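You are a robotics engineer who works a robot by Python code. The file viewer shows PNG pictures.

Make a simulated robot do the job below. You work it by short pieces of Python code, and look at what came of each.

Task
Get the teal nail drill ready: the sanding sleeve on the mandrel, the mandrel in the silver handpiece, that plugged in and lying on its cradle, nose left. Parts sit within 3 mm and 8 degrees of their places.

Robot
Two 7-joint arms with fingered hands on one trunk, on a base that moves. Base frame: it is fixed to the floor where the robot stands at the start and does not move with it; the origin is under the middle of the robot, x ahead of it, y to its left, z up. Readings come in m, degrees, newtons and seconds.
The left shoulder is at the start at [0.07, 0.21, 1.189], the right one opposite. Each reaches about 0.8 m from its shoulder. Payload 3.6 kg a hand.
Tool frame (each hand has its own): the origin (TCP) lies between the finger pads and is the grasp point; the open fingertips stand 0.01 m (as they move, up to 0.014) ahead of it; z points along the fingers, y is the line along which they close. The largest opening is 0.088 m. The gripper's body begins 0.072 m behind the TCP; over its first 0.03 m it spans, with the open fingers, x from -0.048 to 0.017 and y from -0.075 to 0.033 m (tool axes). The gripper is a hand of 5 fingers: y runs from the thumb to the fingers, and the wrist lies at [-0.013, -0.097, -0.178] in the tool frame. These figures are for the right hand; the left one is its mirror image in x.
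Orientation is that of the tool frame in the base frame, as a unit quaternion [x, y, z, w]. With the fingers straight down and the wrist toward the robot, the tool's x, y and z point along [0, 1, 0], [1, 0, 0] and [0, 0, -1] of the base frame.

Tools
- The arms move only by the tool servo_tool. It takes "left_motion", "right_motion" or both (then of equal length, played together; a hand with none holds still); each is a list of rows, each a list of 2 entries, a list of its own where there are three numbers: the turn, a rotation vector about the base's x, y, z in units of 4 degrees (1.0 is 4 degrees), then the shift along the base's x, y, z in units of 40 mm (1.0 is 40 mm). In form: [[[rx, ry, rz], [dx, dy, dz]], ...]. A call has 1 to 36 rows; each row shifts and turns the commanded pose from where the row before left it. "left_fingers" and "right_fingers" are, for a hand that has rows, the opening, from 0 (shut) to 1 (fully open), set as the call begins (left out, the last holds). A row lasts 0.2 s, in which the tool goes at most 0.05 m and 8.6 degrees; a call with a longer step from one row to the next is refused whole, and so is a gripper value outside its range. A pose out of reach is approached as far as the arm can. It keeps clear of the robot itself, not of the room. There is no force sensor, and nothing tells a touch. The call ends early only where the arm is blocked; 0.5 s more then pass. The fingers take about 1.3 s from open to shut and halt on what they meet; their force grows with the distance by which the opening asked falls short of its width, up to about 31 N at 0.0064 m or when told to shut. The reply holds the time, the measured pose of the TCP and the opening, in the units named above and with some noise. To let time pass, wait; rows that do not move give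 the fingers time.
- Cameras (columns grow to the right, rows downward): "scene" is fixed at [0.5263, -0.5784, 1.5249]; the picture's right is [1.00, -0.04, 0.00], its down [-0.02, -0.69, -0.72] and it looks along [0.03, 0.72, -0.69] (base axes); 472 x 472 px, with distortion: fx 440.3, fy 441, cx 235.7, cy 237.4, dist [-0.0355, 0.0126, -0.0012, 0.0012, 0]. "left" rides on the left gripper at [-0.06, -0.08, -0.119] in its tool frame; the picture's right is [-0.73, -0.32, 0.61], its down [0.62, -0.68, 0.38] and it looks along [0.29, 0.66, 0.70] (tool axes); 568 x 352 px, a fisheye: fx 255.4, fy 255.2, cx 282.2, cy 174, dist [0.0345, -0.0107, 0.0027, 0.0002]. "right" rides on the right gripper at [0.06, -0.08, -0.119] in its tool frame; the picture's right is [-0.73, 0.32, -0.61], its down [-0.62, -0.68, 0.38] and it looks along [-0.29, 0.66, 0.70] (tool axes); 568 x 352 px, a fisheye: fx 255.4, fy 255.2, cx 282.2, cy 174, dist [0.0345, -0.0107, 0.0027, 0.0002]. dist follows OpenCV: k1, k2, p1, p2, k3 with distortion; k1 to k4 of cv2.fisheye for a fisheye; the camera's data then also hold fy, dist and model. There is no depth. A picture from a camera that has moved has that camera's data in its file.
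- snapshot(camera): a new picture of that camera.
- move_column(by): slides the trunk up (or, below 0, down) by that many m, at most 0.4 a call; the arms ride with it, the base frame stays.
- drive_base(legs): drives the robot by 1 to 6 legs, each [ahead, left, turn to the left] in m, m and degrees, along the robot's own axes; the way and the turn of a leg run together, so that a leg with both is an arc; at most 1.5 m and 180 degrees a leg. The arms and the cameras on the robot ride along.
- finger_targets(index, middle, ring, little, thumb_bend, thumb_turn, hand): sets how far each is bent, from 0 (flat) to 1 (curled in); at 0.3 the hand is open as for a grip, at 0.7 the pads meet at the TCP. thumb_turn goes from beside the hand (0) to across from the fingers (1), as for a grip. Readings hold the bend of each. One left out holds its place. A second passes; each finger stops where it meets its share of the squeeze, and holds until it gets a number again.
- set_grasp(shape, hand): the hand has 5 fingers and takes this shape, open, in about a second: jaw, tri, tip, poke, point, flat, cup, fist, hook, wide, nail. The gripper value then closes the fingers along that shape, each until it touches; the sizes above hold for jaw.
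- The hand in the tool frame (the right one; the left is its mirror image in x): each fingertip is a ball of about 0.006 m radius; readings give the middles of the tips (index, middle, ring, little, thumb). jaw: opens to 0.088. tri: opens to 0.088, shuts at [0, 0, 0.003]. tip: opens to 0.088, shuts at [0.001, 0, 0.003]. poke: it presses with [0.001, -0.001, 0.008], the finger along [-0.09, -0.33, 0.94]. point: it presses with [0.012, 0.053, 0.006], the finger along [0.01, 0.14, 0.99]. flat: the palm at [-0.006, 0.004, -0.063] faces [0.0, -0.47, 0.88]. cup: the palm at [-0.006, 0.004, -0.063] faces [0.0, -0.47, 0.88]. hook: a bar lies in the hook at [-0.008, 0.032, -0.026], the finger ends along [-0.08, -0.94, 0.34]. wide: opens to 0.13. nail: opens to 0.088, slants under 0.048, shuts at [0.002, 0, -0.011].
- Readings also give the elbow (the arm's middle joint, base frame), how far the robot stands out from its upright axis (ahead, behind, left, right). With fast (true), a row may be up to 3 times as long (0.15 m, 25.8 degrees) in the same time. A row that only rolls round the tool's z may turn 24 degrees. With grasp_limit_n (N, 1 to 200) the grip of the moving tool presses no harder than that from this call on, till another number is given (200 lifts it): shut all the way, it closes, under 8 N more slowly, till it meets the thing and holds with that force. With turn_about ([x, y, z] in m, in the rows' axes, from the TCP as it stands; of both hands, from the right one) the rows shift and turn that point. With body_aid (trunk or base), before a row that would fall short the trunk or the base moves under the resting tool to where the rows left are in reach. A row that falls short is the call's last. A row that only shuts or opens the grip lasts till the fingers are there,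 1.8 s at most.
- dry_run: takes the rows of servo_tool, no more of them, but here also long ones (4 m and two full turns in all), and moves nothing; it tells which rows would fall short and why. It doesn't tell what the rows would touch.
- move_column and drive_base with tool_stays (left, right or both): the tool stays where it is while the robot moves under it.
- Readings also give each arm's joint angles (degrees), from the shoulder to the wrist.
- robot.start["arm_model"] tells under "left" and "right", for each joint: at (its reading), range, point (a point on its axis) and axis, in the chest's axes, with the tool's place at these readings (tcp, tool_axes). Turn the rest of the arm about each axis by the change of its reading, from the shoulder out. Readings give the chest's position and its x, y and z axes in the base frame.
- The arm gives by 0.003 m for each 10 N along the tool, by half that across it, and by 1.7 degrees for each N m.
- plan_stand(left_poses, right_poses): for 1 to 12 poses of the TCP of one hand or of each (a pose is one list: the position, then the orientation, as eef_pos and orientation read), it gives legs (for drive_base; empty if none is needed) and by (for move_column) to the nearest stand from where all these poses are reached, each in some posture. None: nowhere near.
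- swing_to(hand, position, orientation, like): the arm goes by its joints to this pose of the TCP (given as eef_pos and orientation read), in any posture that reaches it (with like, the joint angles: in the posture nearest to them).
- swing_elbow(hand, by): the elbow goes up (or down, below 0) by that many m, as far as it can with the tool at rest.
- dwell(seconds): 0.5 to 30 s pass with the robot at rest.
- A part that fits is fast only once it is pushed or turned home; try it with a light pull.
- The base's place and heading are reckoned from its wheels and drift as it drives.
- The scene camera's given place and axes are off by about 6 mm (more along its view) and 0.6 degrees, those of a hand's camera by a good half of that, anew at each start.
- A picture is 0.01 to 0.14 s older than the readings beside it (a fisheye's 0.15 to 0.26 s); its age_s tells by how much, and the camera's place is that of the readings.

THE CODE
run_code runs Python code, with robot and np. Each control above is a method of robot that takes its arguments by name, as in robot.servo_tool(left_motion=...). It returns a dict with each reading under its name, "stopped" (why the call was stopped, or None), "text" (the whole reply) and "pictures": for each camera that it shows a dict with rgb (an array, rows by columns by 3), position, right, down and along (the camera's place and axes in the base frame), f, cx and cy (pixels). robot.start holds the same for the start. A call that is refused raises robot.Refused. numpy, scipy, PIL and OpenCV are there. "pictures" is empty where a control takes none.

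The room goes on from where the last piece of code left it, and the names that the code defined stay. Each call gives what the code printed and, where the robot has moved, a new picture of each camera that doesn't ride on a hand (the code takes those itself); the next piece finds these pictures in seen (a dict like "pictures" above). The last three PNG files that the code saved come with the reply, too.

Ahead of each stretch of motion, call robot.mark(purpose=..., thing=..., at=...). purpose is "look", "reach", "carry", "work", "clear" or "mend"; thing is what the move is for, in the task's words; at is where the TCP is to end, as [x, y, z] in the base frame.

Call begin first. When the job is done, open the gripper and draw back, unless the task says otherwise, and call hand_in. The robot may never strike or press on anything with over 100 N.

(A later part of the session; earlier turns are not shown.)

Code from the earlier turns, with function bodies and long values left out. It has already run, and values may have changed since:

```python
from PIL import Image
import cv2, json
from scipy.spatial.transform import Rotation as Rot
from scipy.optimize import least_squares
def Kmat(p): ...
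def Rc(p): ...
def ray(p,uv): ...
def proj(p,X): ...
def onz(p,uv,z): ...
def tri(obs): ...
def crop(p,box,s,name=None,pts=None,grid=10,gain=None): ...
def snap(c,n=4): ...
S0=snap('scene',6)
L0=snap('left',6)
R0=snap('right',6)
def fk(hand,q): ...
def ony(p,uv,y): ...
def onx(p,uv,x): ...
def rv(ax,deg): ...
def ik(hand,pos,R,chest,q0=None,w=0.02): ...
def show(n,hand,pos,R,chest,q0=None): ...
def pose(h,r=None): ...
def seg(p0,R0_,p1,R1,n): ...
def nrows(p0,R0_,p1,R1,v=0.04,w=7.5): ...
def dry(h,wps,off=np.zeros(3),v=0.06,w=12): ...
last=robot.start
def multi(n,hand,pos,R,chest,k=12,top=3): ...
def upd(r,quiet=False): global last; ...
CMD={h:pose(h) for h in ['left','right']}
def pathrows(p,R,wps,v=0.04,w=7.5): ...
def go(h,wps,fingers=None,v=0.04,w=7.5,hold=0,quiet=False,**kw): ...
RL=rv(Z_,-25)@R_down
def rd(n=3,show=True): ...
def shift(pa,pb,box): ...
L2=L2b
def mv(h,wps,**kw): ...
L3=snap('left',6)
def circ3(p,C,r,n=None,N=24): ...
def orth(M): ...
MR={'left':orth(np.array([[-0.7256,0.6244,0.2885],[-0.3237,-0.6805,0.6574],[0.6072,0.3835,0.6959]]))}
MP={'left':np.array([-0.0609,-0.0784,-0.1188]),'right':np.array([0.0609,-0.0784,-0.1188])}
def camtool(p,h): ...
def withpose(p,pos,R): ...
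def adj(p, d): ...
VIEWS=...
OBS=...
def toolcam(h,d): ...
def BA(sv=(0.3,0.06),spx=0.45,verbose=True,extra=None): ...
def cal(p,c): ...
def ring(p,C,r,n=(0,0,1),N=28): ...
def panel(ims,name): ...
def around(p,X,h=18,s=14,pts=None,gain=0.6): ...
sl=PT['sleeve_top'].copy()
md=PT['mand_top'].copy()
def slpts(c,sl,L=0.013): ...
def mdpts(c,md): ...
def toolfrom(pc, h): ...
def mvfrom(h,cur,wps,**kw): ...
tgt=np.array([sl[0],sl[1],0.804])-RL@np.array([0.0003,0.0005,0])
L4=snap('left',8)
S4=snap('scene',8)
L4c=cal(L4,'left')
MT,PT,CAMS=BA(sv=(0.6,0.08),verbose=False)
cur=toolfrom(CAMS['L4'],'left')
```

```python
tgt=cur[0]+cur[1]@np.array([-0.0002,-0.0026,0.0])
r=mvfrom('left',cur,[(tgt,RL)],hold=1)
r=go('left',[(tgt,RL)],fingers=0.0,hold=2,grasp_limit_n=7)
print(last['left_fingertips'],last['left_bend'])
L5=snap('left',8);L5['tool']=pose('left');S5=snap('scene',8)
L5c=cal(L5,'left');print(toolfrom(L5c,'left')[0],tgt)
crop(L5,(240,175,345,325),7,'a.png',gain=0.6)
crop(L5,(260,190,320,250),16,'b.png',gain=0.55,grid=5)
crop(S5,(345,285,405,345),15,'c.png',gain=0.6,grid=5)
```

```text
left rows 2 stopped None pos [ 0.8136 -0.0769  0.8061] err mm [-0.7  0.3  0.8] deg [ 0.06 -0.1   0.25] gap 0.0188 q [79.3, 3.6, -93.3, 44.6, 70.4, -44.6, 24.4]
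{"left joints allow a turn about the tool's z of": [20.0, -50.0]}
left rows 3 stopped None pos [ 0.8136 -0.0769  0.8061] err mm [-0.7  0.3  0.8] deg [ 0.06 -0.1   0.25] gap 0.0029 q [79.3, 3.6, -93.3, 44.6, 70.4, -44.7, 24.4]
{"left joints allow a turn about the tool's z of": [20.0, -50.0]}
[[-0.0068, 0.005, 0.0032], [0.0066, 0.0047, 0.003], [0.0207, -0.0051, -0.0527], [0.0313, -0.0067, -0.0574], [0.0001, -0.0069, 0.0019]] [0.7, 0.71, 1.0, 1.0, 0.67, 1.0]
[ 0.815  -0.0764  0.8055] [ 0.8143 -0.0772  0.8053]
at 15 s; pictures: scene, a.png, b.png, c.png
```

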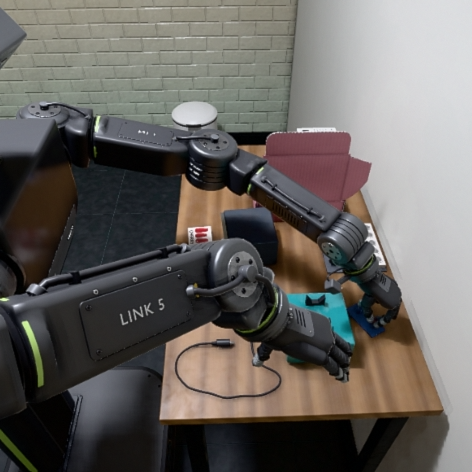

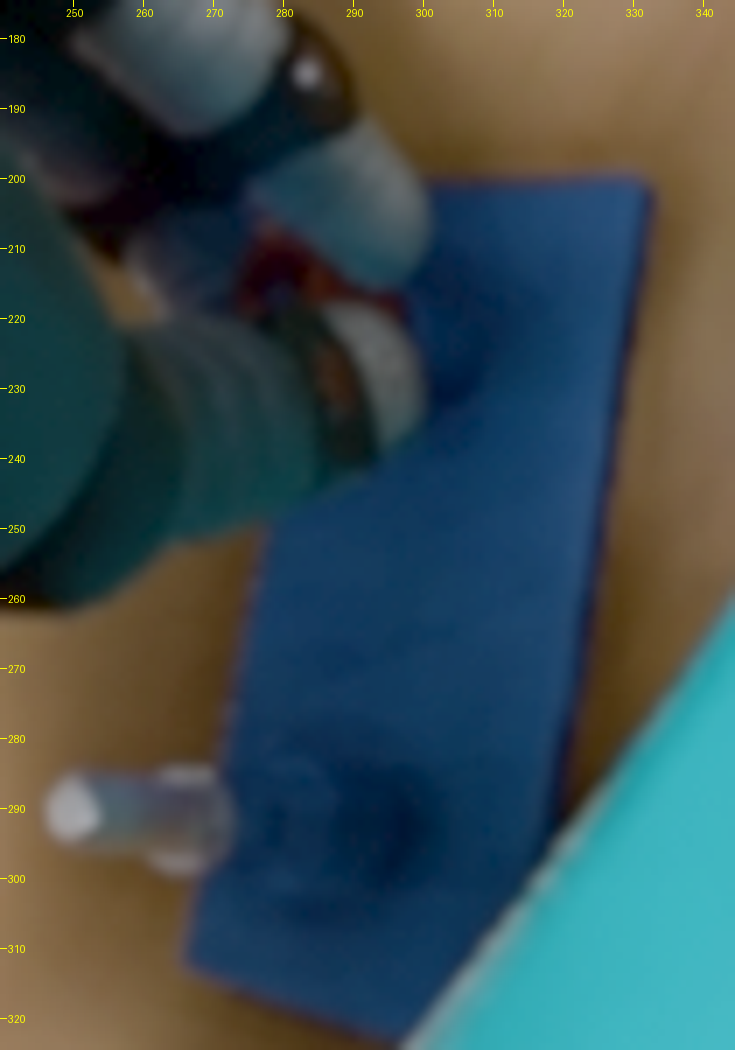

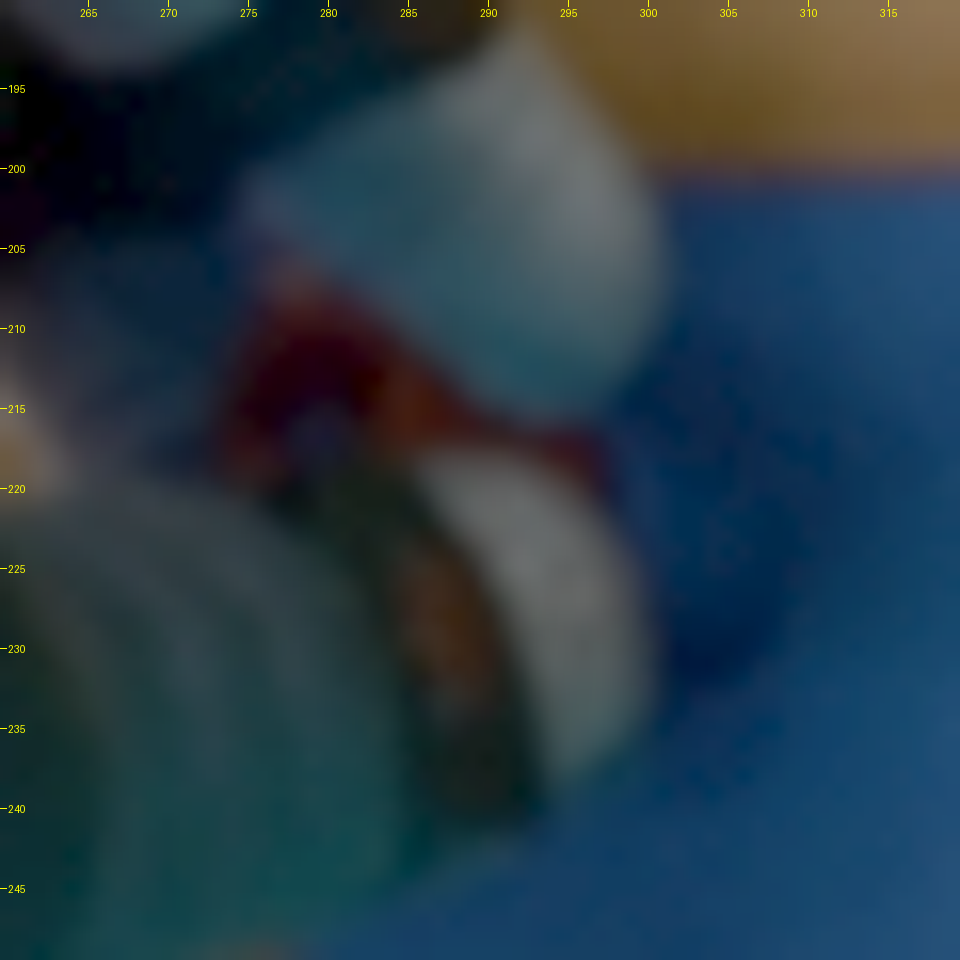

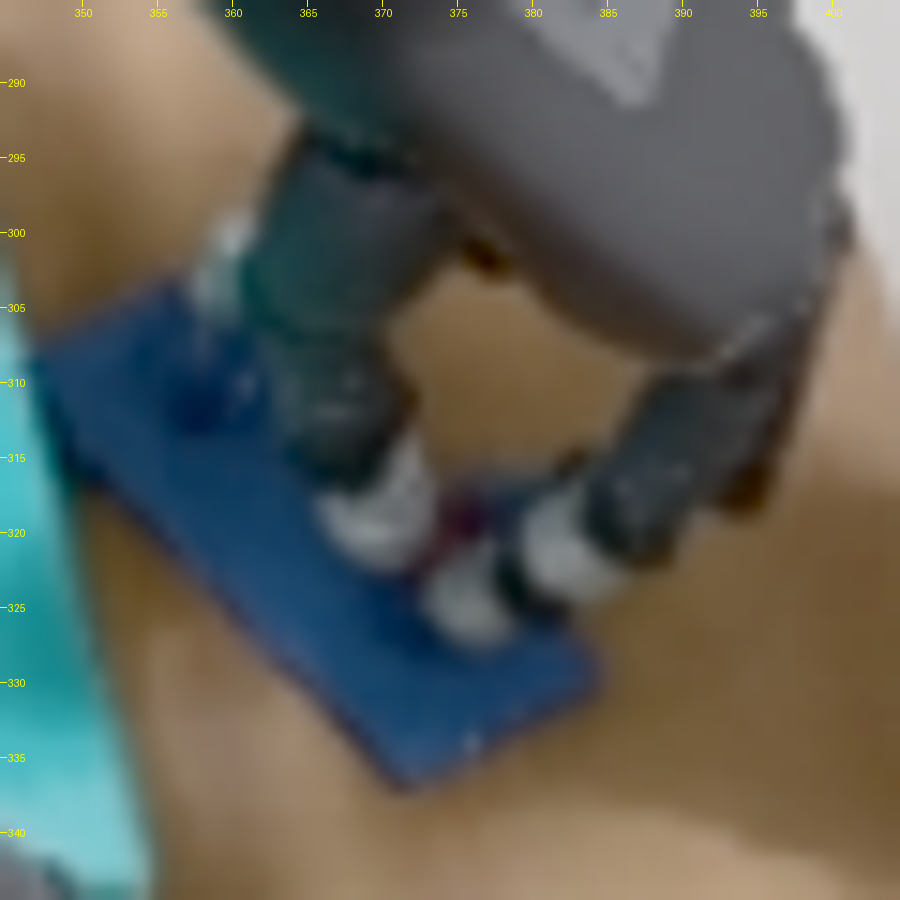

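```python
def pnp(pc,obs,sv=(1.0,0.1),spx=0.35):
    Xs=np.array([PT[n] if isinstance(n,str) else n for n,_ in obs]);uv=np.array([u for _,u in obs])
    f=lambda d: np.r_[((np.atleast_2d(proj(adj(pc,d),Xs))-uv)/spx).ravel(),d/np.r_[[sv[0]]*3,[sv[1]]*3]]
    s=least_squares(f,np.zeros(6));q=adj(pc,s.x)
    print('pnp d',s.x.round(2),'res',np.round(np.atleast_2d(proj(q,Xs))-uv,1).tolist());return q
sl=PT['sleeve_top'].copy();md=PT['mand_top'].copy()
L5c=pnp(cal(L5,'left'),[('mand_top',(249.8,290.2)),('mand_fl',(266.0,291.6)),('pl_a',(333,199.3)),('pl_c',(265.3,312.5))])
cur=toolfrom(L5c,'left');print(cur[0]);print('sleeve (old place) in tool',cur[1].T@(sl-cur[0])*1000)
def slp(c,top,ax=(0,0,-1),L=0.013): 
    ax=np.array(ax,float);return np.vstack([ring(c,top,0.0045,ax),ring(c,top,0.0032,ax,N=14),ring(c,top+ax*L,0.0045,ax)])
a=crop(L5,(265,198,305,238),14,gain=0.45,grid=5,pts=slp(L5c,sl))
b=crop(L4,(265,198,305,238),14,gain=0.45,grid=5,pts=slp(CAMS['L4'],sl))
panel([a,b],'a.png')
def chroma(p):
    f=p['rgb'].astype(float)+4;g=(f[...,0]-0.5*(f[...,1]+f[...,2]))/f.sum(2)
    q=dict(p);q['rgb']=np.repeat(np.clip(128+g*300,0,255)[...,None],3,2).astype(np.uint8);return q
panel([crop(chroma(L5),(265,198,305,238),14,grid=5,pts=slp(L5c,sl)),crop(chroma(L4),(265,198,305,238),14,grid=5,pts=slp(CAMS['L4'],sl))],'b.png')
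R5=snap('right',8)
crop(R5,(110,50,175,110),14,'c.png',gain=0.55,grid=5)
```

```text
pnp d [-0.04 -0.67 -0.95  0.05 -0.   -0.08] res [[-0.4, 0.7], [0.3, -0.3], [-0.2, -0.3], [0.3, -0.2]]
[ 0.8147 -0.0771  0.8065]
sleeve (old place) in tool [-0.3603  1.2182 -2.1531]
at 15 s; pictures: a.png, b.png, c.png
```

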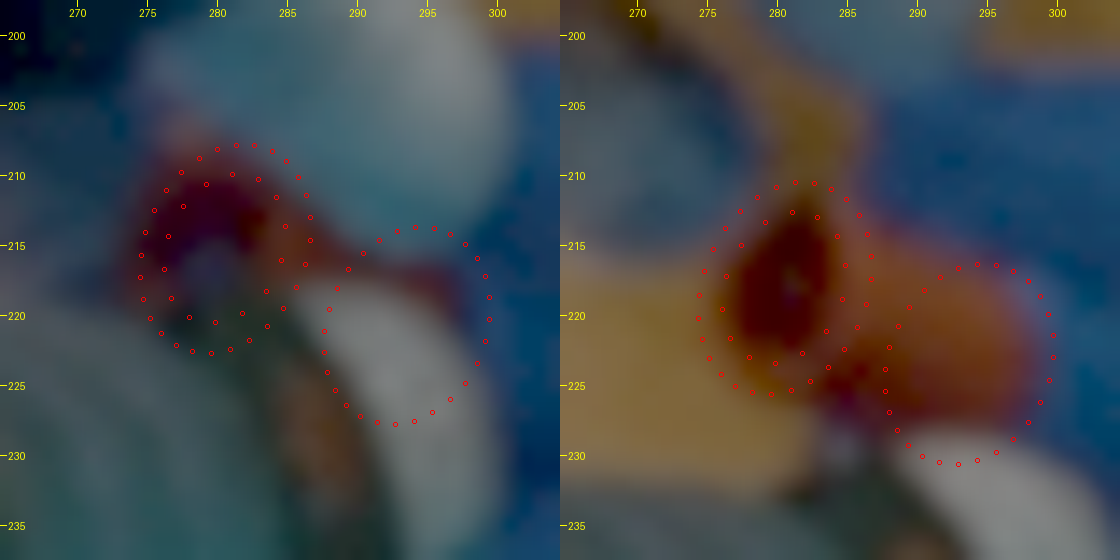

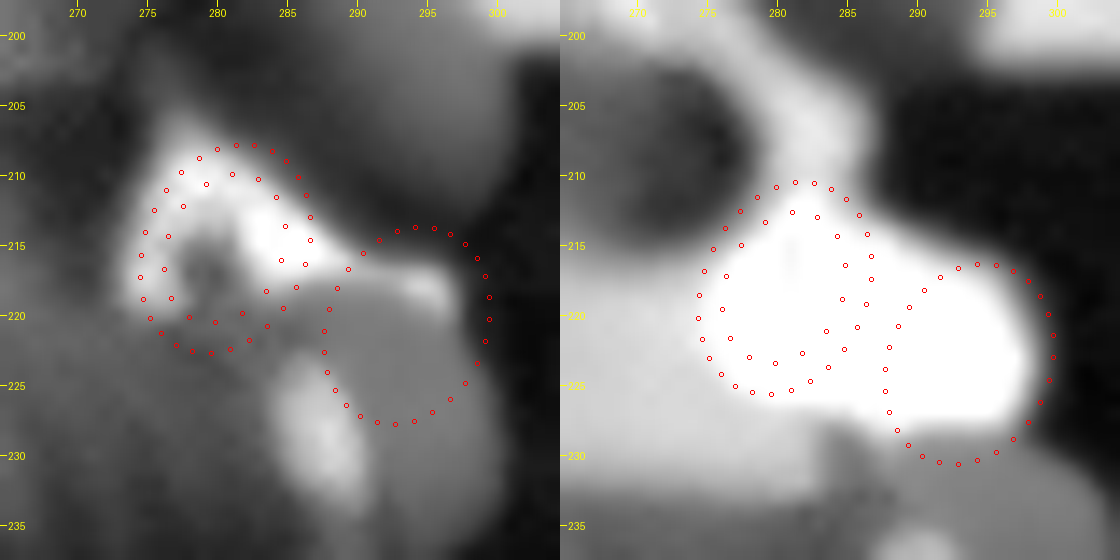

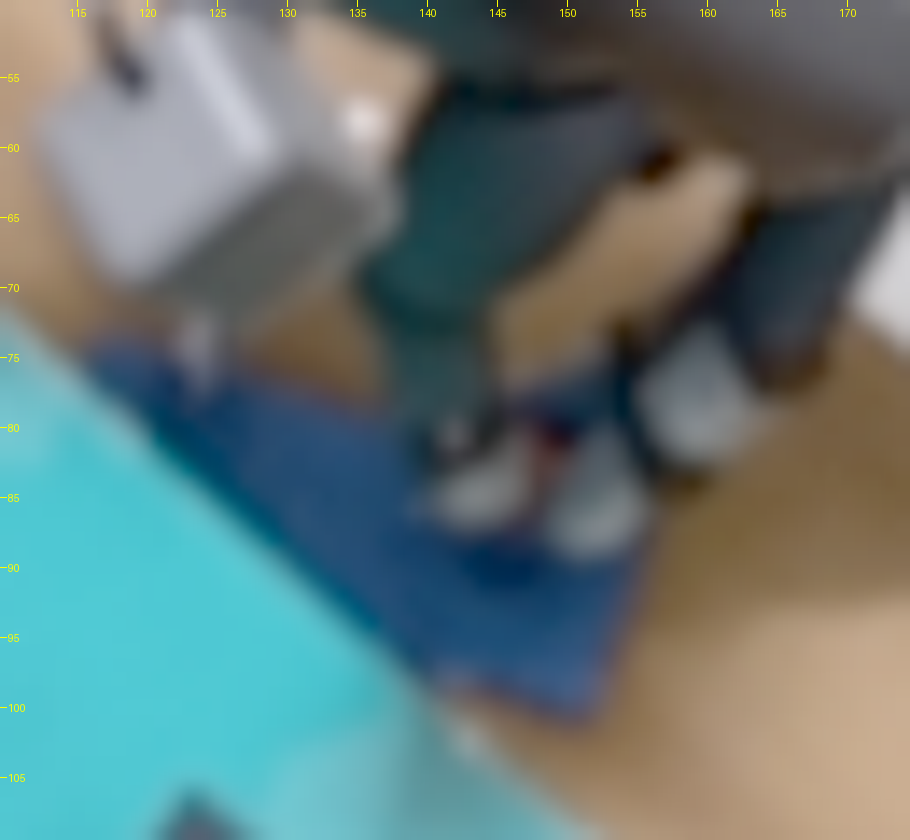

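```python
s_t=np.array([0.0,0.0015,-0.0026])   # sleeve top in the tool frame
over=np.array([md[0]+0.0003,md[1],0])-RL@s_t;over[2]=0.838
robot.mark(purpose='carry',thing='sanding sleeve',at=[round(over[0],4),round(over[1],4),0.82])
p0=cur[0]
r=mvfrom('left',cur,[(p0+[0,0,0.008],RL),(p0+[0,0,0.02],RL),(np.r_[p0[:2]*0.75+over[:2]*0.25,0.838],RL),(over,RL)],v=0.016,hold=3)
print(last['left_fingertips'])
L6=snap('left',10);L6['tool']=pose('left');S6=snap('scene',8);R6=snap('right',8)
L6c=cal(L6,'left');print(toolfrom(L6c,'left')[0],over)
crop(L6,(250,135,370,265),8,'a.png',gain=0.6)
crop(L6,(265,195,335,250),14,'b.png',gain=0.5,grid=5,pts=mdpts(L6c,md))
panel([crop(S6,(345,280,385,320),14,gain=0.6,grid=5),crop(R6,(108,48,148,88),14,gain=0.6,grid=5)],'c.png')
```

```text
left rows 10 stopped None pos [ 0.7922 -0.0402  0.8384] err mm [-0.3 -1.7  0.4] deg [ 0.16 -0.04 -0.22] gap 0.0011 q [84.3, 15.8, -96.0, 64.0, 69.1, -47.7, 32.2]
{"left joints allow a turn about the tool's z of": [50.0, -80.0]}
[[-0.0079, 0.0045, 0.0027], [0.0082, 0.003, 0.0025], [0.0208, -0.0038, -0.0542], [0.0311, -0.0054, -0.0587], [0.0003, -0.0063, 0.0021]]
[ 0.7898 -0.0377  0.8387] [ 0.7925 -0.0385  0.838 ]
at 17 s; pictures: scene, a.png, b.png, c.png
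```

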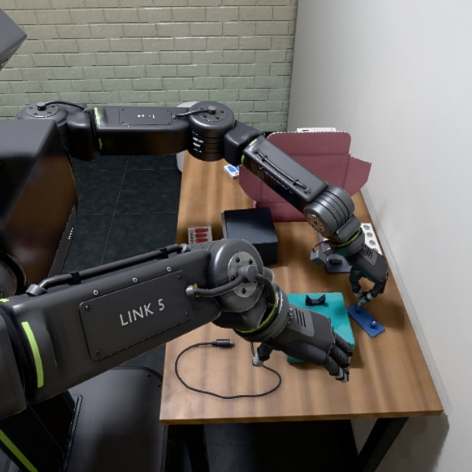

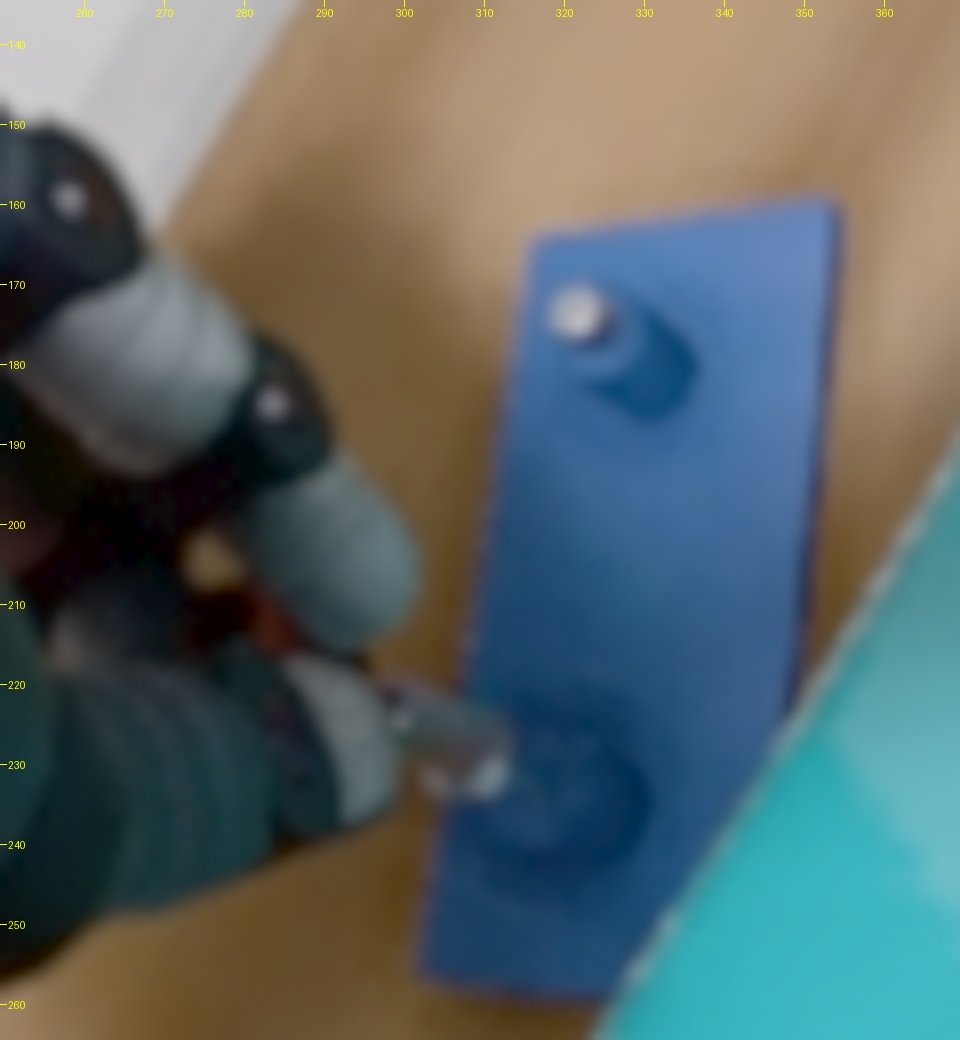

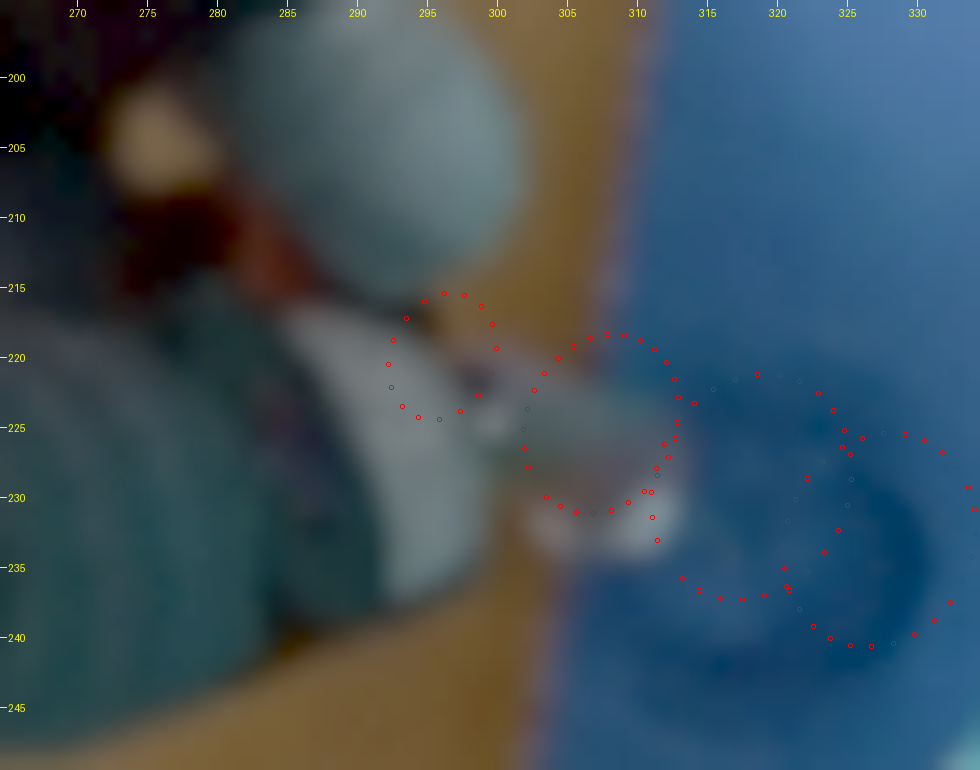

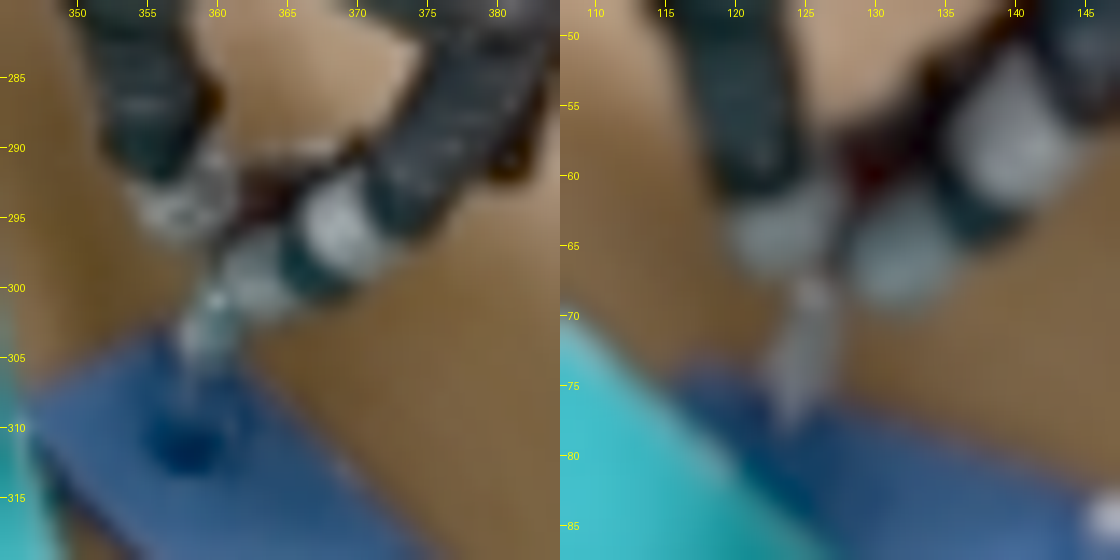

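```python
def snapf(c,n=20):
    acc=0
    for i in range(n):
        p=robot.snapshot(camera=c)['pictures'][c];acc=acc+p['rgb'].astype(float)
    q=dict(p);q['f32']=acc/n;q['rgb']=(acc/n).round().astype(np.uint8);return q
def enh(p,box,s,g=0.4,mx=None,pts=None,sharp=0.0):
    f=p.get('f32',p['rgb'].astype(float)).astype(np.float32)
    if sharp: f=np.clip(f+sharp*(f-cv2.GaussianBlur(f,(0,0),1.3)),0,255)
    x0,y0,x1,y1=box;m=mx or f[y0:y1,x0:x1].max()
    q=dict(p);q['rgb']=(255*np.clip(f/m,0,1)**g).astype(np.uint8)
    return crop(q,box,s,grid=5,pts=pts)
L6=snapf('left',30);S6=snapf('scene',20);R6=snapf('right',20)
panel([enh(L6,(262,195,304,240),14,g=0.5,mx=70,sharp=1),enh(L5,(262,195,304,240),14,g=0.5,mx=70,sharp=1)],'a.png')
panel([enh(S6,(350,283,378,311),20,g=0.6,sharp=0.5),enh(S5,(362,307,390,335),20,g=0.6,sharp=0.5)],'b.png')
panel([enh(R6,(115,50,143,78),20,g=0.6,sharp=1),enh(R5,(134,70,162,98),20,g=0.6,sharp=1)],'c.png')
```

```text
at 17 s; pictures: a.png, b.png, c.png
```

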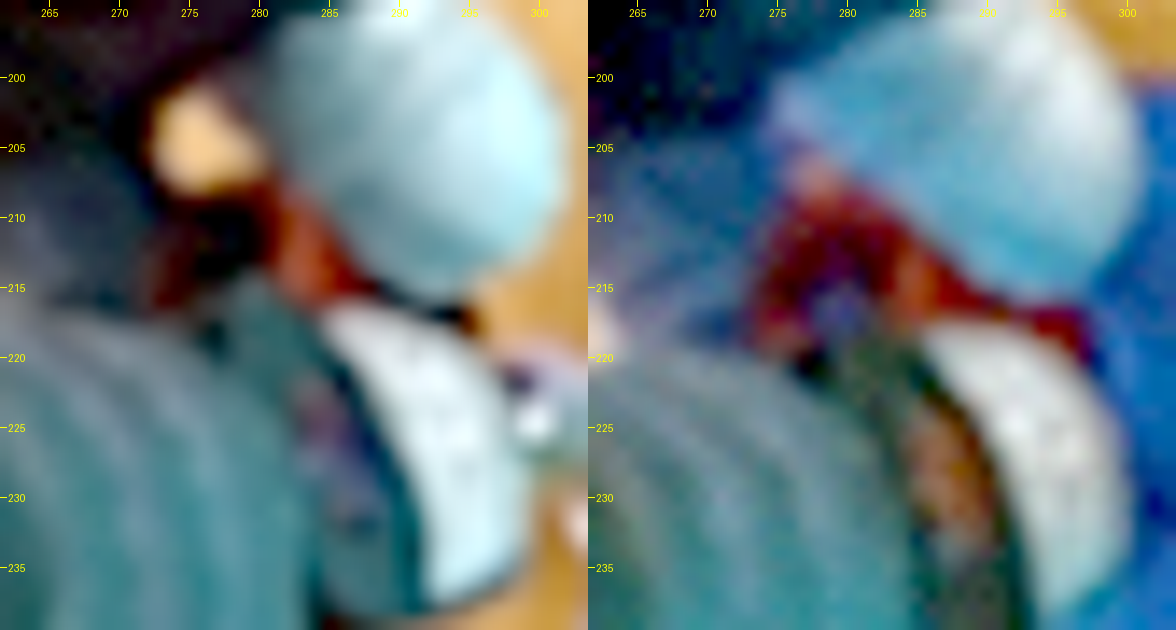

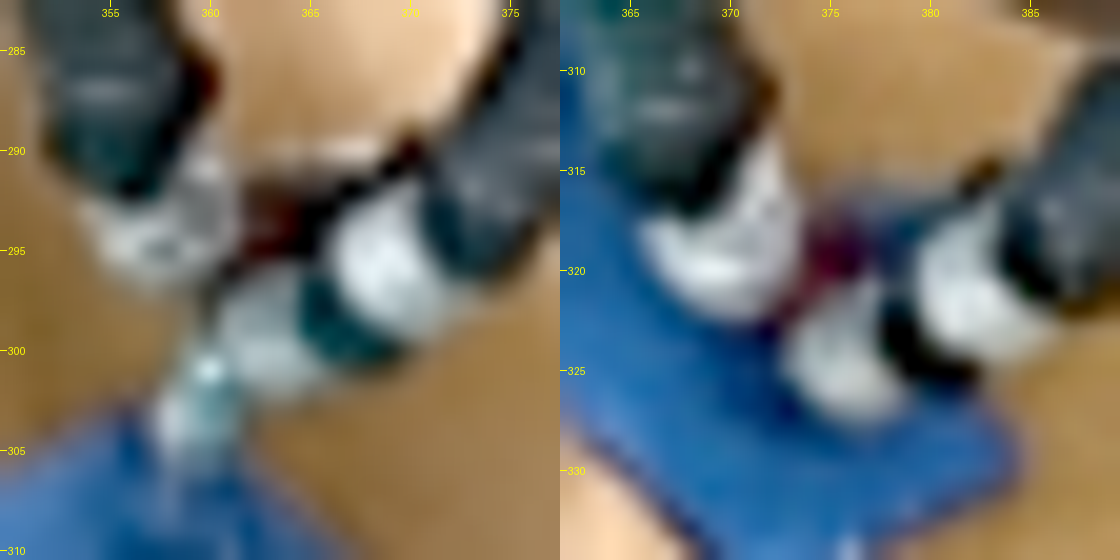

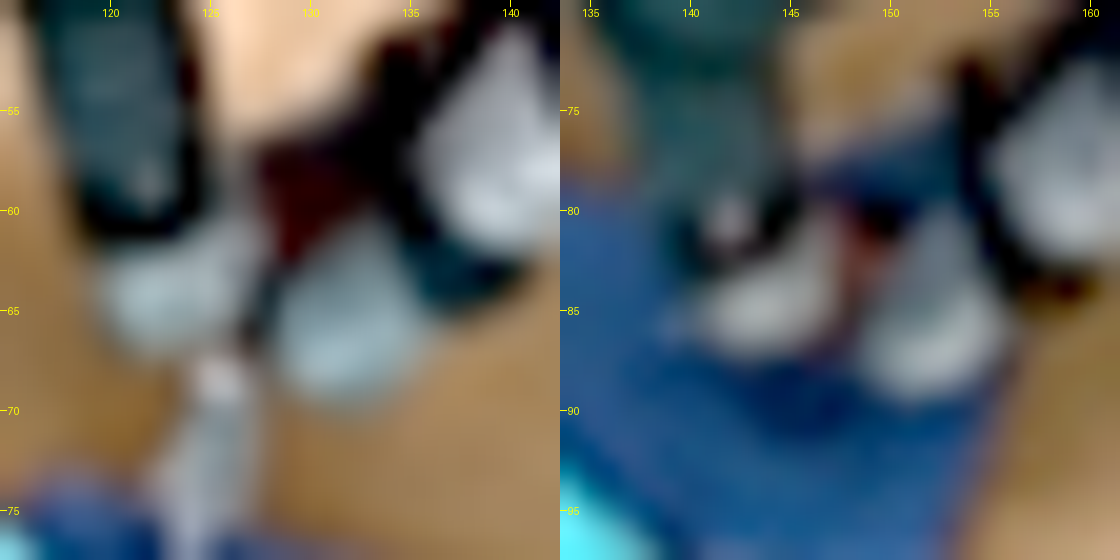

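```python
print(shift(S0,S6,(362,322,392,342)))
enh(L6,(295,150,365,270),8,g=0.8,sharp=0.5).save('a.png')
enh(L6,(288,208,336,248),20,g=0.8,sharp=1.0).save('b.png')
crop(L6,(380,70,568,352),4,'c.png',gain=0.7,pts=proj(cal(L6,'left'),[PT[n] for n in PT if n[:2] in('A_','B_')]))
```

```text
(array([-0.231 ,  0.2959], dtype=float32), 0.6206502071250322)
at 17 s; pictures: a.png, b.png, c.png
```

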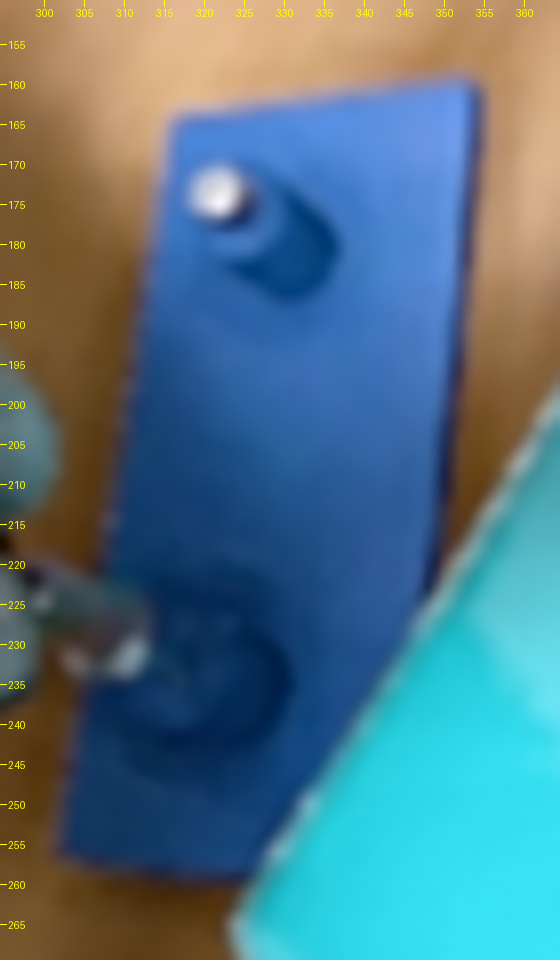

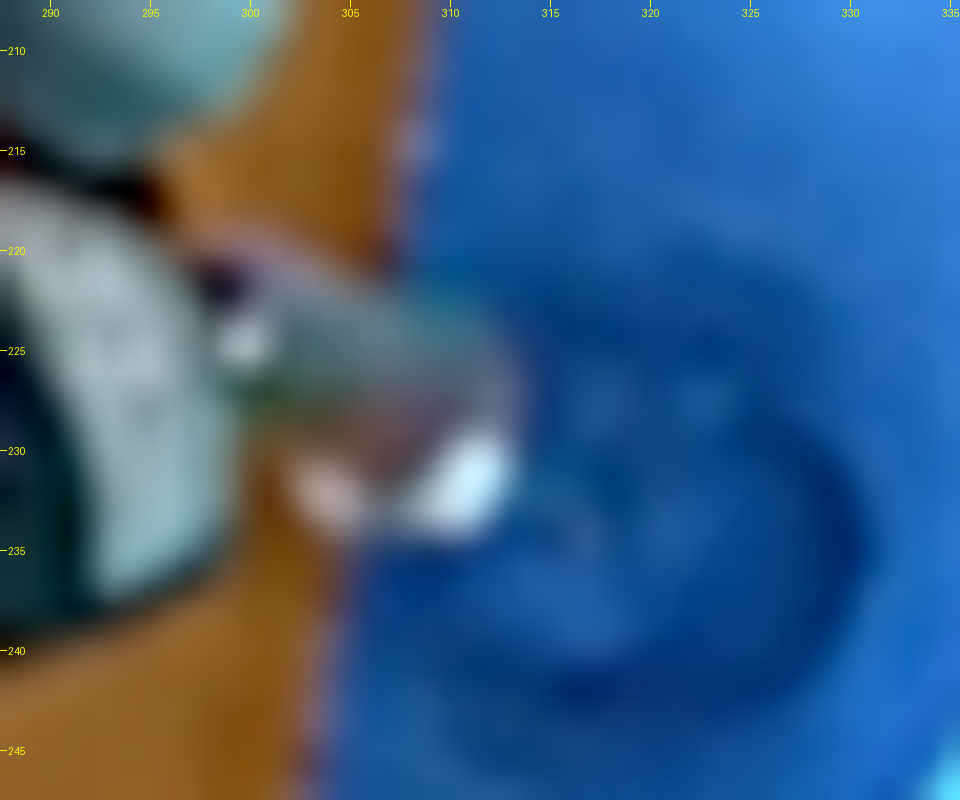

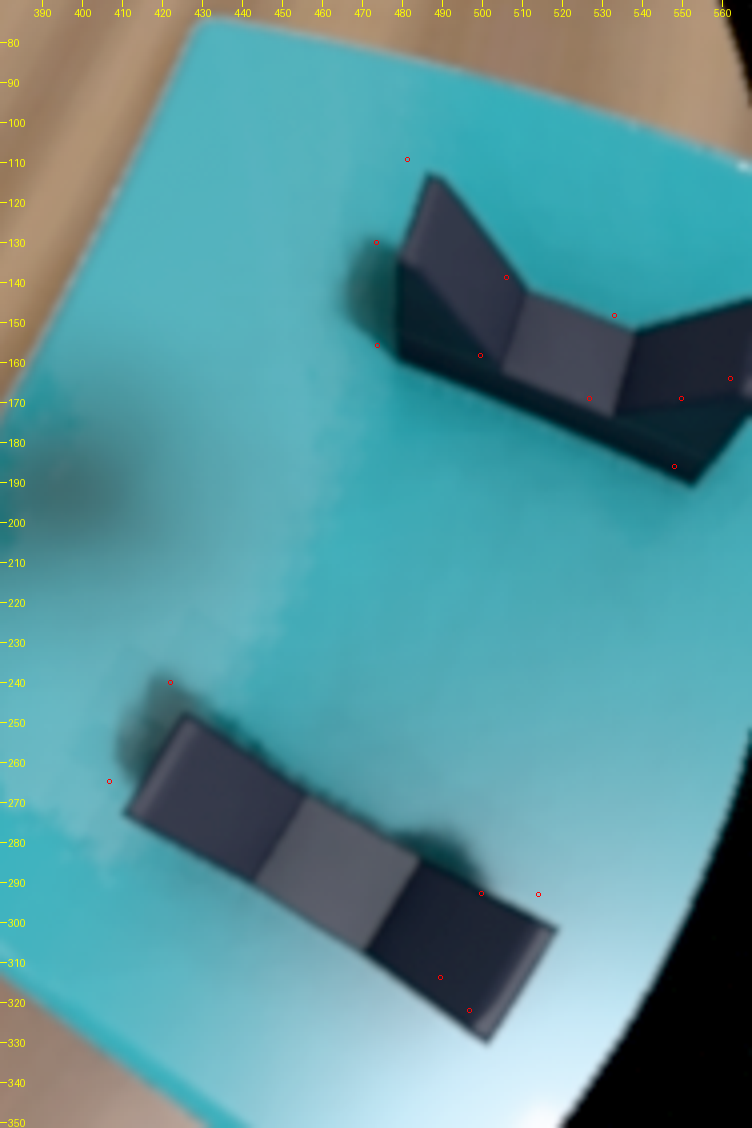

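```python
def fused(p,h):
    if p.get('tool') is None: return p
    pt,Rt=p['tool'];R=Rc(p)
    Rf=orth(0.5*R+0.5*Rt@MR[h]);Rtool=Rf@MR[h].T
    t=0.5*pt+0.5*camtool(p,h)[0]
    return withpose(p,t+Rtool@MP[h],Rf)
L0['tool']=pose('left',robot.start);R0['tool']=pose('right',robot.start);L6['tool']=pose('left');R6['tool']=pose('right')
for v,p in dict(L0=L0,L2=L2,L3=L3,L4=L4,L6=L6).items(): VIEWS[v]=(fused(p,'left'),'left','A' if v=='L0' else 'B')
VIEWS['R0']=(fused(R0,'right'),'right','A')
for n,uv in dict(pl_a=(354.7,158.8),pl_b=(315.6,164),pl_c=(301.2,257),mand_fl=(307.6,228.2),B_far_my=(486.5,112),B_far_py=(478.3,134),B_far_base_py=(478.5,159.5),B_fl_far_my=(511.3,142),B_fl_far_py=(504.7,162),B_fl_near_my=(538,152),B_fl_near_py=(532.7,173.3),B_near_base_py=(553,191.3),A_far_my=(425.7,247),A_far_py=(410,273),A_near_my=(519.3,301.5),A_near_py=(501.3,330.5)).items(): OBS[n]['L6']=uv
def level(P):
    fl=[P[n][2] for n in P if n.startswith('B_fl')];tp=[P[n][2] for n in P if n[:2] in('A_','B_') and 'base' not in n and '_fl' not in n];pl=[P[n][2] for n in P if n.startswith('pl_')]
    return np.r_[(fl-np.mean(fl))/0.0002,(tp-np.mean(tp))/0.0004,(pl-np.mean(pl))/0.0004]
MT,PT,CAMS=BA(sv=(0.8,0.1),extra=level)
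cur=toolfrom(CAMS['L6'],'left');print('\ntool',cur[0],Rot.from_matrix(cur[1]@RL.T).as_rotvec(degrees=True))
for n in ['mand_top','mand_fl']: print(n,'in tool',cur[1].T@(PT[n]-cur[0])*1000,proj(CAMS['L6'],PT[n]))
```

```text
cost 37.55012335650706 n 334
{'left': array([ 2.8525,  4.0037,  4.1402, -0.1873, -0.2808,  0.0531]), 'right': array([ 1.803 , -1.0645, -2.7267, -0.1564,  0.1006,  0.0617]), 'scene': array([ 0.2994,  2.3582,  1.9706, -0.2281, -0.228 , -0.068 ])} [ 0.5648  0.8219 -0.0385 -0.1745]
{'L0': [0.1, 0.08, 0.15, -0.01, -0.01, 0.04], 'R0': [0.07, -0.1, -0.09, 0.01, 0.01, 0.01], 'L1': [-0.07, 0.04, -0.37, -0.0, 0.01, 0.03], 'R1': [-0.32, 0.02, -0.45, -0.02, -0.02, -0.01], 'L2': [-0.01, -0.43, 0.52, -0.02, 0.04, -0.06], 'L3': [-0.11, 0.44, -1.02, -0.08, -0.02, 0.01], 'L4': [0.08, 0.1, -0.02, -0.01, -0.01, -0.05], 'L6': [0.01, -0.53, 1.4, 0.13, -0.06, 0.01]}
mand_top [793.4 -39.3 822.7] {'S0': [0.5, -0.2], 'R0': [-0.1, -0.1], 'L0': [-0.0, -0.2], 'L1': [-0.2, -0.2], 'R1': [0.3, 0.1], 'L2': [0.0, -0.2], 'L3': [-0.2, 0.2], 'L4': [0.4, 0.2]}
mand_fl [794.4 -39.1 808.6] {'L1': [-0.3, -0.3], 'R1': [0.1, -0.2], 'L2': [0.5, 0.2], 'L3': [0.3, -0.0], 'L4': [-0.2, -0.1], 'L6': [-0.2, 0.1]}
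sleeve_top [815.3 -78.1 809.1] {'S0': [-0.0, 0.0], 'R0': [0.2, 0.3], 'L0': [0.1, 0.2], 'L1': [0.1, 0.4], 'R1': [0.1, 0.1], 'L2': [-0.0, -0.2], 'L3': [-0.0, 0.0], 'L4': [-0.2, 0.0]}
pl_a [ 807.7 -102.3  783.2] {'S0': [-0.2, 0.1], 'L0': [0.5, 0.5], 'L1': [0.4, 0.2], 'R1': [0.1, 0.2], 'L2': [0.0, 0.3], 'L3': [-0.0, 0.3], 'L4': [-0.3, -0.3], 'L6': [-0.3, -0.4]}
pl_b [840.  -85.  783.1] {'S0': [0.1, -0.2], 'R1': [-0.0, 0.0], 'L3': [-0.0, 0.1], 'L6': [0.1, -0.1]}
pl_c [802.6 -14.5 783.3] {'L0': [-0.4, -0.3], 'L1': [-0.6, 0.1], 'R1': [0.1, 0.2], 'L2': [-0.0, 0.1], 'L3': [-0.1, -0.0], 'L4': [0.3, 0.2], 'L6': [0.1, -0.3]}
pl_d [770.4 -32.1 783.1] {'S0': [-0.6, 0.0], 'L0': [-0.0, -0.1], 'L1': [0.4, 0.1], 'L3': [-0.3, -0.1]}
A_far_my [711.2 -64.2 863.4] {'L1': [0.3, -0.6], 'R1': [0.1, -0.1], 'L2': [-0.2, 0.0], 'L0': [0.4, -0.2], 'L6': [0.1, 0.2]}
A_near_my [675.8 -63.9 863.8] {'L1': [0.2, 0.1], 'L2': [-0.1, 0.2], 'L0': [0.3, -0.2], 'L6': [-0.0, -0.1]}
A_near_base_py [676.  -54.4 841.9] {'L1': [-0.2, 0.1], 'L2': [0.2, -0.1], 'L0': [-0.3, 0.1]}
B_far_my [ 710.7 -117.8  863.7] {'L1': [-0.0, -0.4], 'R1': [-0.0, -0.2], 'L2': [-0.1, 0.3], 'L3': [0.2, -0.2], 'L0': [-0.2, 0.0], 'L6': [0.0, 0.2]}
B_near_my [ 675.6 -117.6  863.8] {'L1': [-0.0, 0.2], 'L2': [-0.1, -0.1], 'L0': [0.3, 0.1]}
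B_near_base_py [ 675.6 -108.   842.2] {'L1': [-0.3, 0.5], 'L2': [0.0, 0.0], 'L0': [-0.6, 0.2], 'L6': [0.1, -0.3]}
B_far_base_py [ 711.  -108.3  842. ] {'L2': [-0.0, 0.0], 'L3': [0.2, 0.0], 'L6': [-0.2, 0.0]}
B_fl_far_my [ 699.2 -117.3  849.3] {'L2': [0.3, -0.1], 'L3': [-0.1, -0.0], 'L1': [0.2, -0.3], 'L6': [-0.1, 0.2]}
B_fl_near_my [ 687.1 -117.4  849.3] {'L2': [0.1, -0.2], 'L3': [-0.4, -0.1], 'L6': [0.3, 0.1]}
B_fl_far_py [ 699.3 -108.   849.3] {'L2': [0.1, -0.2], 'L3': [0.0, -0.0], 'L6': [-0.1, 0.2]}
B_fl_near_py [ 687.1 -108.   849.3] {'L2': [0.0, -0.1], 'L3': [0.3, 0.2], 'L6': [-0.3, -0.0]}
A_far_py [711.2 -54.5 863.7] {'S0': [0.1, 0.3], 'R1': [0.1, -0.1], 'R0': [-0.1, -0.3], 'L2': [0.1, 0.3], 'L6': [0.0, -0.1]}
A_near_py [676.  -54.3 863.8] {'S0': [-0.1, 0.4], 'R1': [-0.5, 0.2], 'L2': [-0.2, -0.1], 'L6': [-0.0, 0.0]}
A_near_base_my [676.7 -62.8 841.5] {'S0': [0.2, -0.3], 'R1': [0.0, 0.3], 'R0': [-0.0, -0.1]}
B_far_py [ 711.  -108.2  863.3] {'S0': [0.0, 0.1], 'R1': [-0.2, -0.2], 'R0': [-0.0, -0.2], 'L2': [-0.4, -0.0], 'L3': [-0.0, 0.1], 'L6': [0.3, -0.2]}
B_near_py [ 676.  -107.8  863.6] {'S0': [-0.1, 0.1], 'R1': [-0.2, -0.1], 'L2': [-0.0, -0.1]}
B_near_base_my [ 676.7 -116.4  840.3] {'S0': [0.1, -0.1], 'R1': [-0.0, -0.1], 'R0': [-0.0, 0.4]}
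socket [ 632.7 -119.3  809.4] {'R0': [0.1, 0.0], 'L0': [-0.1, -0.0], 'R1': [-0.1, 0.1]}
left [-0.   0.7] left [0.6 0.2] left [-1.   1.9] left [ 0.6 -0.5] left [ 0.3 -1. ] left [ 0.7 -0.2] left [-0.4 -0.1] right [0.6 0.7] right [-0.1 -0.2] right [-0.   0.4] right [ 0.1 -0.8] 
tool [ 0.7924 -0.0396  0.8379] [ 0.0915 -0.1685 -0.2458]
mand_top in tool [ 0.661   0.6952 15.2015] [296.504  223.9425]
mand_fl in tool [ 1.1955  1.48   29.3474] [307.4229 228.3336]
at 17 s; pictures: none, as the robot has not moved
```

```python
TL=toolcam('left',MT['left'])
for z in [-2,-3,-4,-5,-6]: print(z,onz(TL,(277.3,214.2),z/1000)*1000)
R6c=cal(R6,'right');S6c=cal(S6,'scene')
R6c=pnp(R6c,[('pl_a',(151.5,101)),('pl_b',(156.3,86.6))],sv=(1,0.1))
print('mand top R6',proj(R6c,PT['mand_top']),'S6',proj(S6c,PT['mand_top']))
def ctool(q,cur): return withpose(q,cur[1].T@(q['position']-cur[0]),cur[1].T@Rc(q))
Xs,e=tri([(TL,(277.3,214.2)),(ctool(S6c,cur),(363.0,293.3)),(ctool(R6c,cur),(129.8,59.0))]);print(Xs*1000,e)
st=np.array([0.0,0.0019,-0.0044])
def slT(c,top): return slp(c,top,(0,0,1))
a=enh(L6,(262,195,304,240),14,g=0.5,mx=70,sharp=1,pts=slT(TL,st))
b=enh(S6,(350,283,378,311),20,g=0.6,sharp=0.5,pts=np.vstack([ring(ctool(S6c,cur),st,0.0045,N=12),proj(S6c,PT['mand_top'])]))
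panel([a,b],'a.png')
enh(R6,(115,50,143,78),20,g=0.6,sharp=1,pts=np.vstack([ring(ctool(R6c,cur),st,0.0045,N=12),proj(R6c,PT['mand_top'])])).save('b.png')
```

```text
-2 [ 1.4193  3.3059 -2.    ]
-3 [ 0.8708  2.5591 -3.    ]
-4 [ 0.3223  1.8123 -4.    ]
-5 [-0.2262  1.0656 -5.    ]
-6 [-0.7747  0.3188 -6.    ]
pnp d [ 0.59 -0.99 -0.06  0.08  0.04  0.05] res [[0.1, 0.0], [-0.0, -0.3]]
mand top R6 [125.4739  68.1121] S6 [360.8725 299.5652]
[-0.7658  1.6044 -6.4202] [[-1.2, -1.9], [0.3, 0.1], [-1.1, 0.4]]
at 17 s; pictures: a.png, b.png
```

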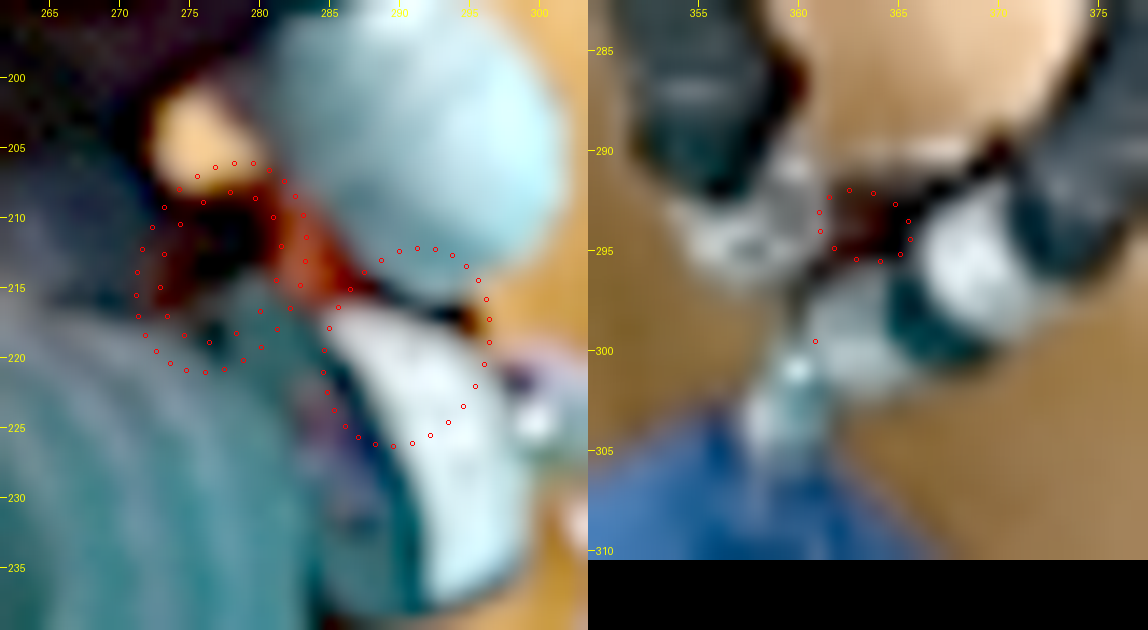

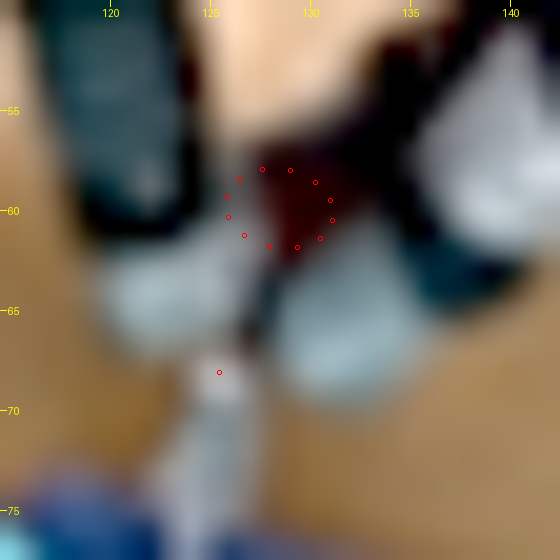

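```python
def gray(p):
    f=p.get('f32',p['rgb'].astype(float)).astype(np.float32);return f
def trackpt(pa,ua,pb,ub,h=7):
    A=gray(pa);B=gray(pb)
    def patch(I,u): return cv2.getRectSubPix(np.ascontiguousarray(I),(2*h+1,2*h+1),(float(u[0]),float(u[1])))
    def nrm(x):
        x=np.log(x+8);x=x-x.mean((0,1));return (x/np.sqrt((x**2).sum()+1e-9)).ravel()
    a=nrm(patch(A,ua))
    best=max(((nrm(patch(B,np.array(ub)+[i,j]))@a,i,j) for i in range(-6,7) for j in range(-6,7)))
    from scipy.optimize import minimize
    u0=np.array(ub)+best[1:]
    s=minimize(lambda u:-(nrm(patch(B,u))@a),u0,method='Nelder-Mead',options=dict(xatol=0.02,fatol=1e-6,initial_simplex=[u0,u0+[.5,0],u0+[0,.5]]))
    return s.x,-s.fun
def locate(p,ref,refc,names,h='left',sv=(0.9,0.1),thr=0.9):
    pc=cal(fused(p,h),h);obs=[]
    for n in names:
        ua=proj(refc,PT[n]);ub=proj(pc,PT[n])
        if not(8<ub[0]<556 and 8<ub[1]<343): continue
        u,c=trackpt(ref,ua,p,ub)
        if c>thr: obs.append((n,u))
    print([n for n,_ in obs])
    return pnp(pc,obs,sv=sv,spx=0.3)
NM=['pl_a','pl_b','pl_c','B_far_my','B_far_py','B_far_base_py','B_fl_far_my','B_fl_near_my','B_fl_near_py','A_far_my','A_far_py','A_near_my','A_near_py']
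tgt=cur[0]+cur[1]@np.array([0.0008,-0.0005,0])+[0,0,-0.0045]
r=mvfrom('left',cur,[(tgt,RL)],v=0.003,hold=3)
L7=snapf('left',12);L7['tool']=pose('left')
L7c=locate(L7,L6,CAMS['L6'],NM);cur=toolfrom(L7c,'left');print(cur[0],tgt,Rot.from_matrix(cur[1]@RL.T).as_rotvec(degrees=True))
print('mandrel top in tool',cur[1].T@(PT['mand_top']-cur[0])*1000, last['left_fingertips'])
st=np.array([0.0,0.0015,-0.0045])
panel([enh(L7,(262,195,304,240),14,g=0.5,mx=70,sharp=1),enh(L6,(262,195,304,240),14,g=0.5,mx=70,sharp=1)],'a.png')
enh(L7,(283,205,331,245),20,g=0.8,sharp=1.0,pts=np.vstack([ring(L7c,PT['mand_top'],0.003),ring(L7c,PT['mand_fl'],0.0045)])).save('b.png')
```

```text
left rows 5 stopped None pos [ 0.7913 -0.0385  0.8338] err mm [-1.   0.2  0.4] deg [ 0.16 -0.04 -0.22] gap 0.0009 q [83.9, 16.0, -96.0, 64.1, 68.8, -47.3, 32.2]
{"left joints allow a turn about the tool's z of": [50.0, -80.0]}
['pl_a', 'pl_b', 'pl_c', 'B_far_my', 'B_far_py', 'B_far_base_py', 'B_fl_far_my', 'B_fl_near_my', 'B_fl_near_py', 'A_far_my', 'A_far_py', 'A_near_my', 'A_near_py']
pnp d [-0.4  -0.17  0.35  0.05  0.    0.06] res [[-0.3, -0.0], [0.1, 0.1], [0.1, -0.1], [0.0, 0.1], [-0.2, -0.4], [-0.1, 0.1], [0.1, 0.3], [-0.0, 0.2], [0.3, -0.2], [0.2, -0.4], [-0.0, 0.2], [-0.2, 0.1], [-0.1, -0.0]]
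[ 0.7917 -0.0377  0.8333] [ 0.7923 -0.0387  0.8334] [ 0.1429 -0.0783 -0.211 ]
mandrel top in tool [-0.7081  2.2363 10.5994] [[-0.0079, 0.0045, 0.0027], [0.0082, 0.003, 0.0025], [0.0208, -0.0038, -0.0542], [0.0311, -0.0054, -0.0587], [0.0003, -0.0063, 0.0021]]
at 18 s; pictures: scene, a.png, b.png
```

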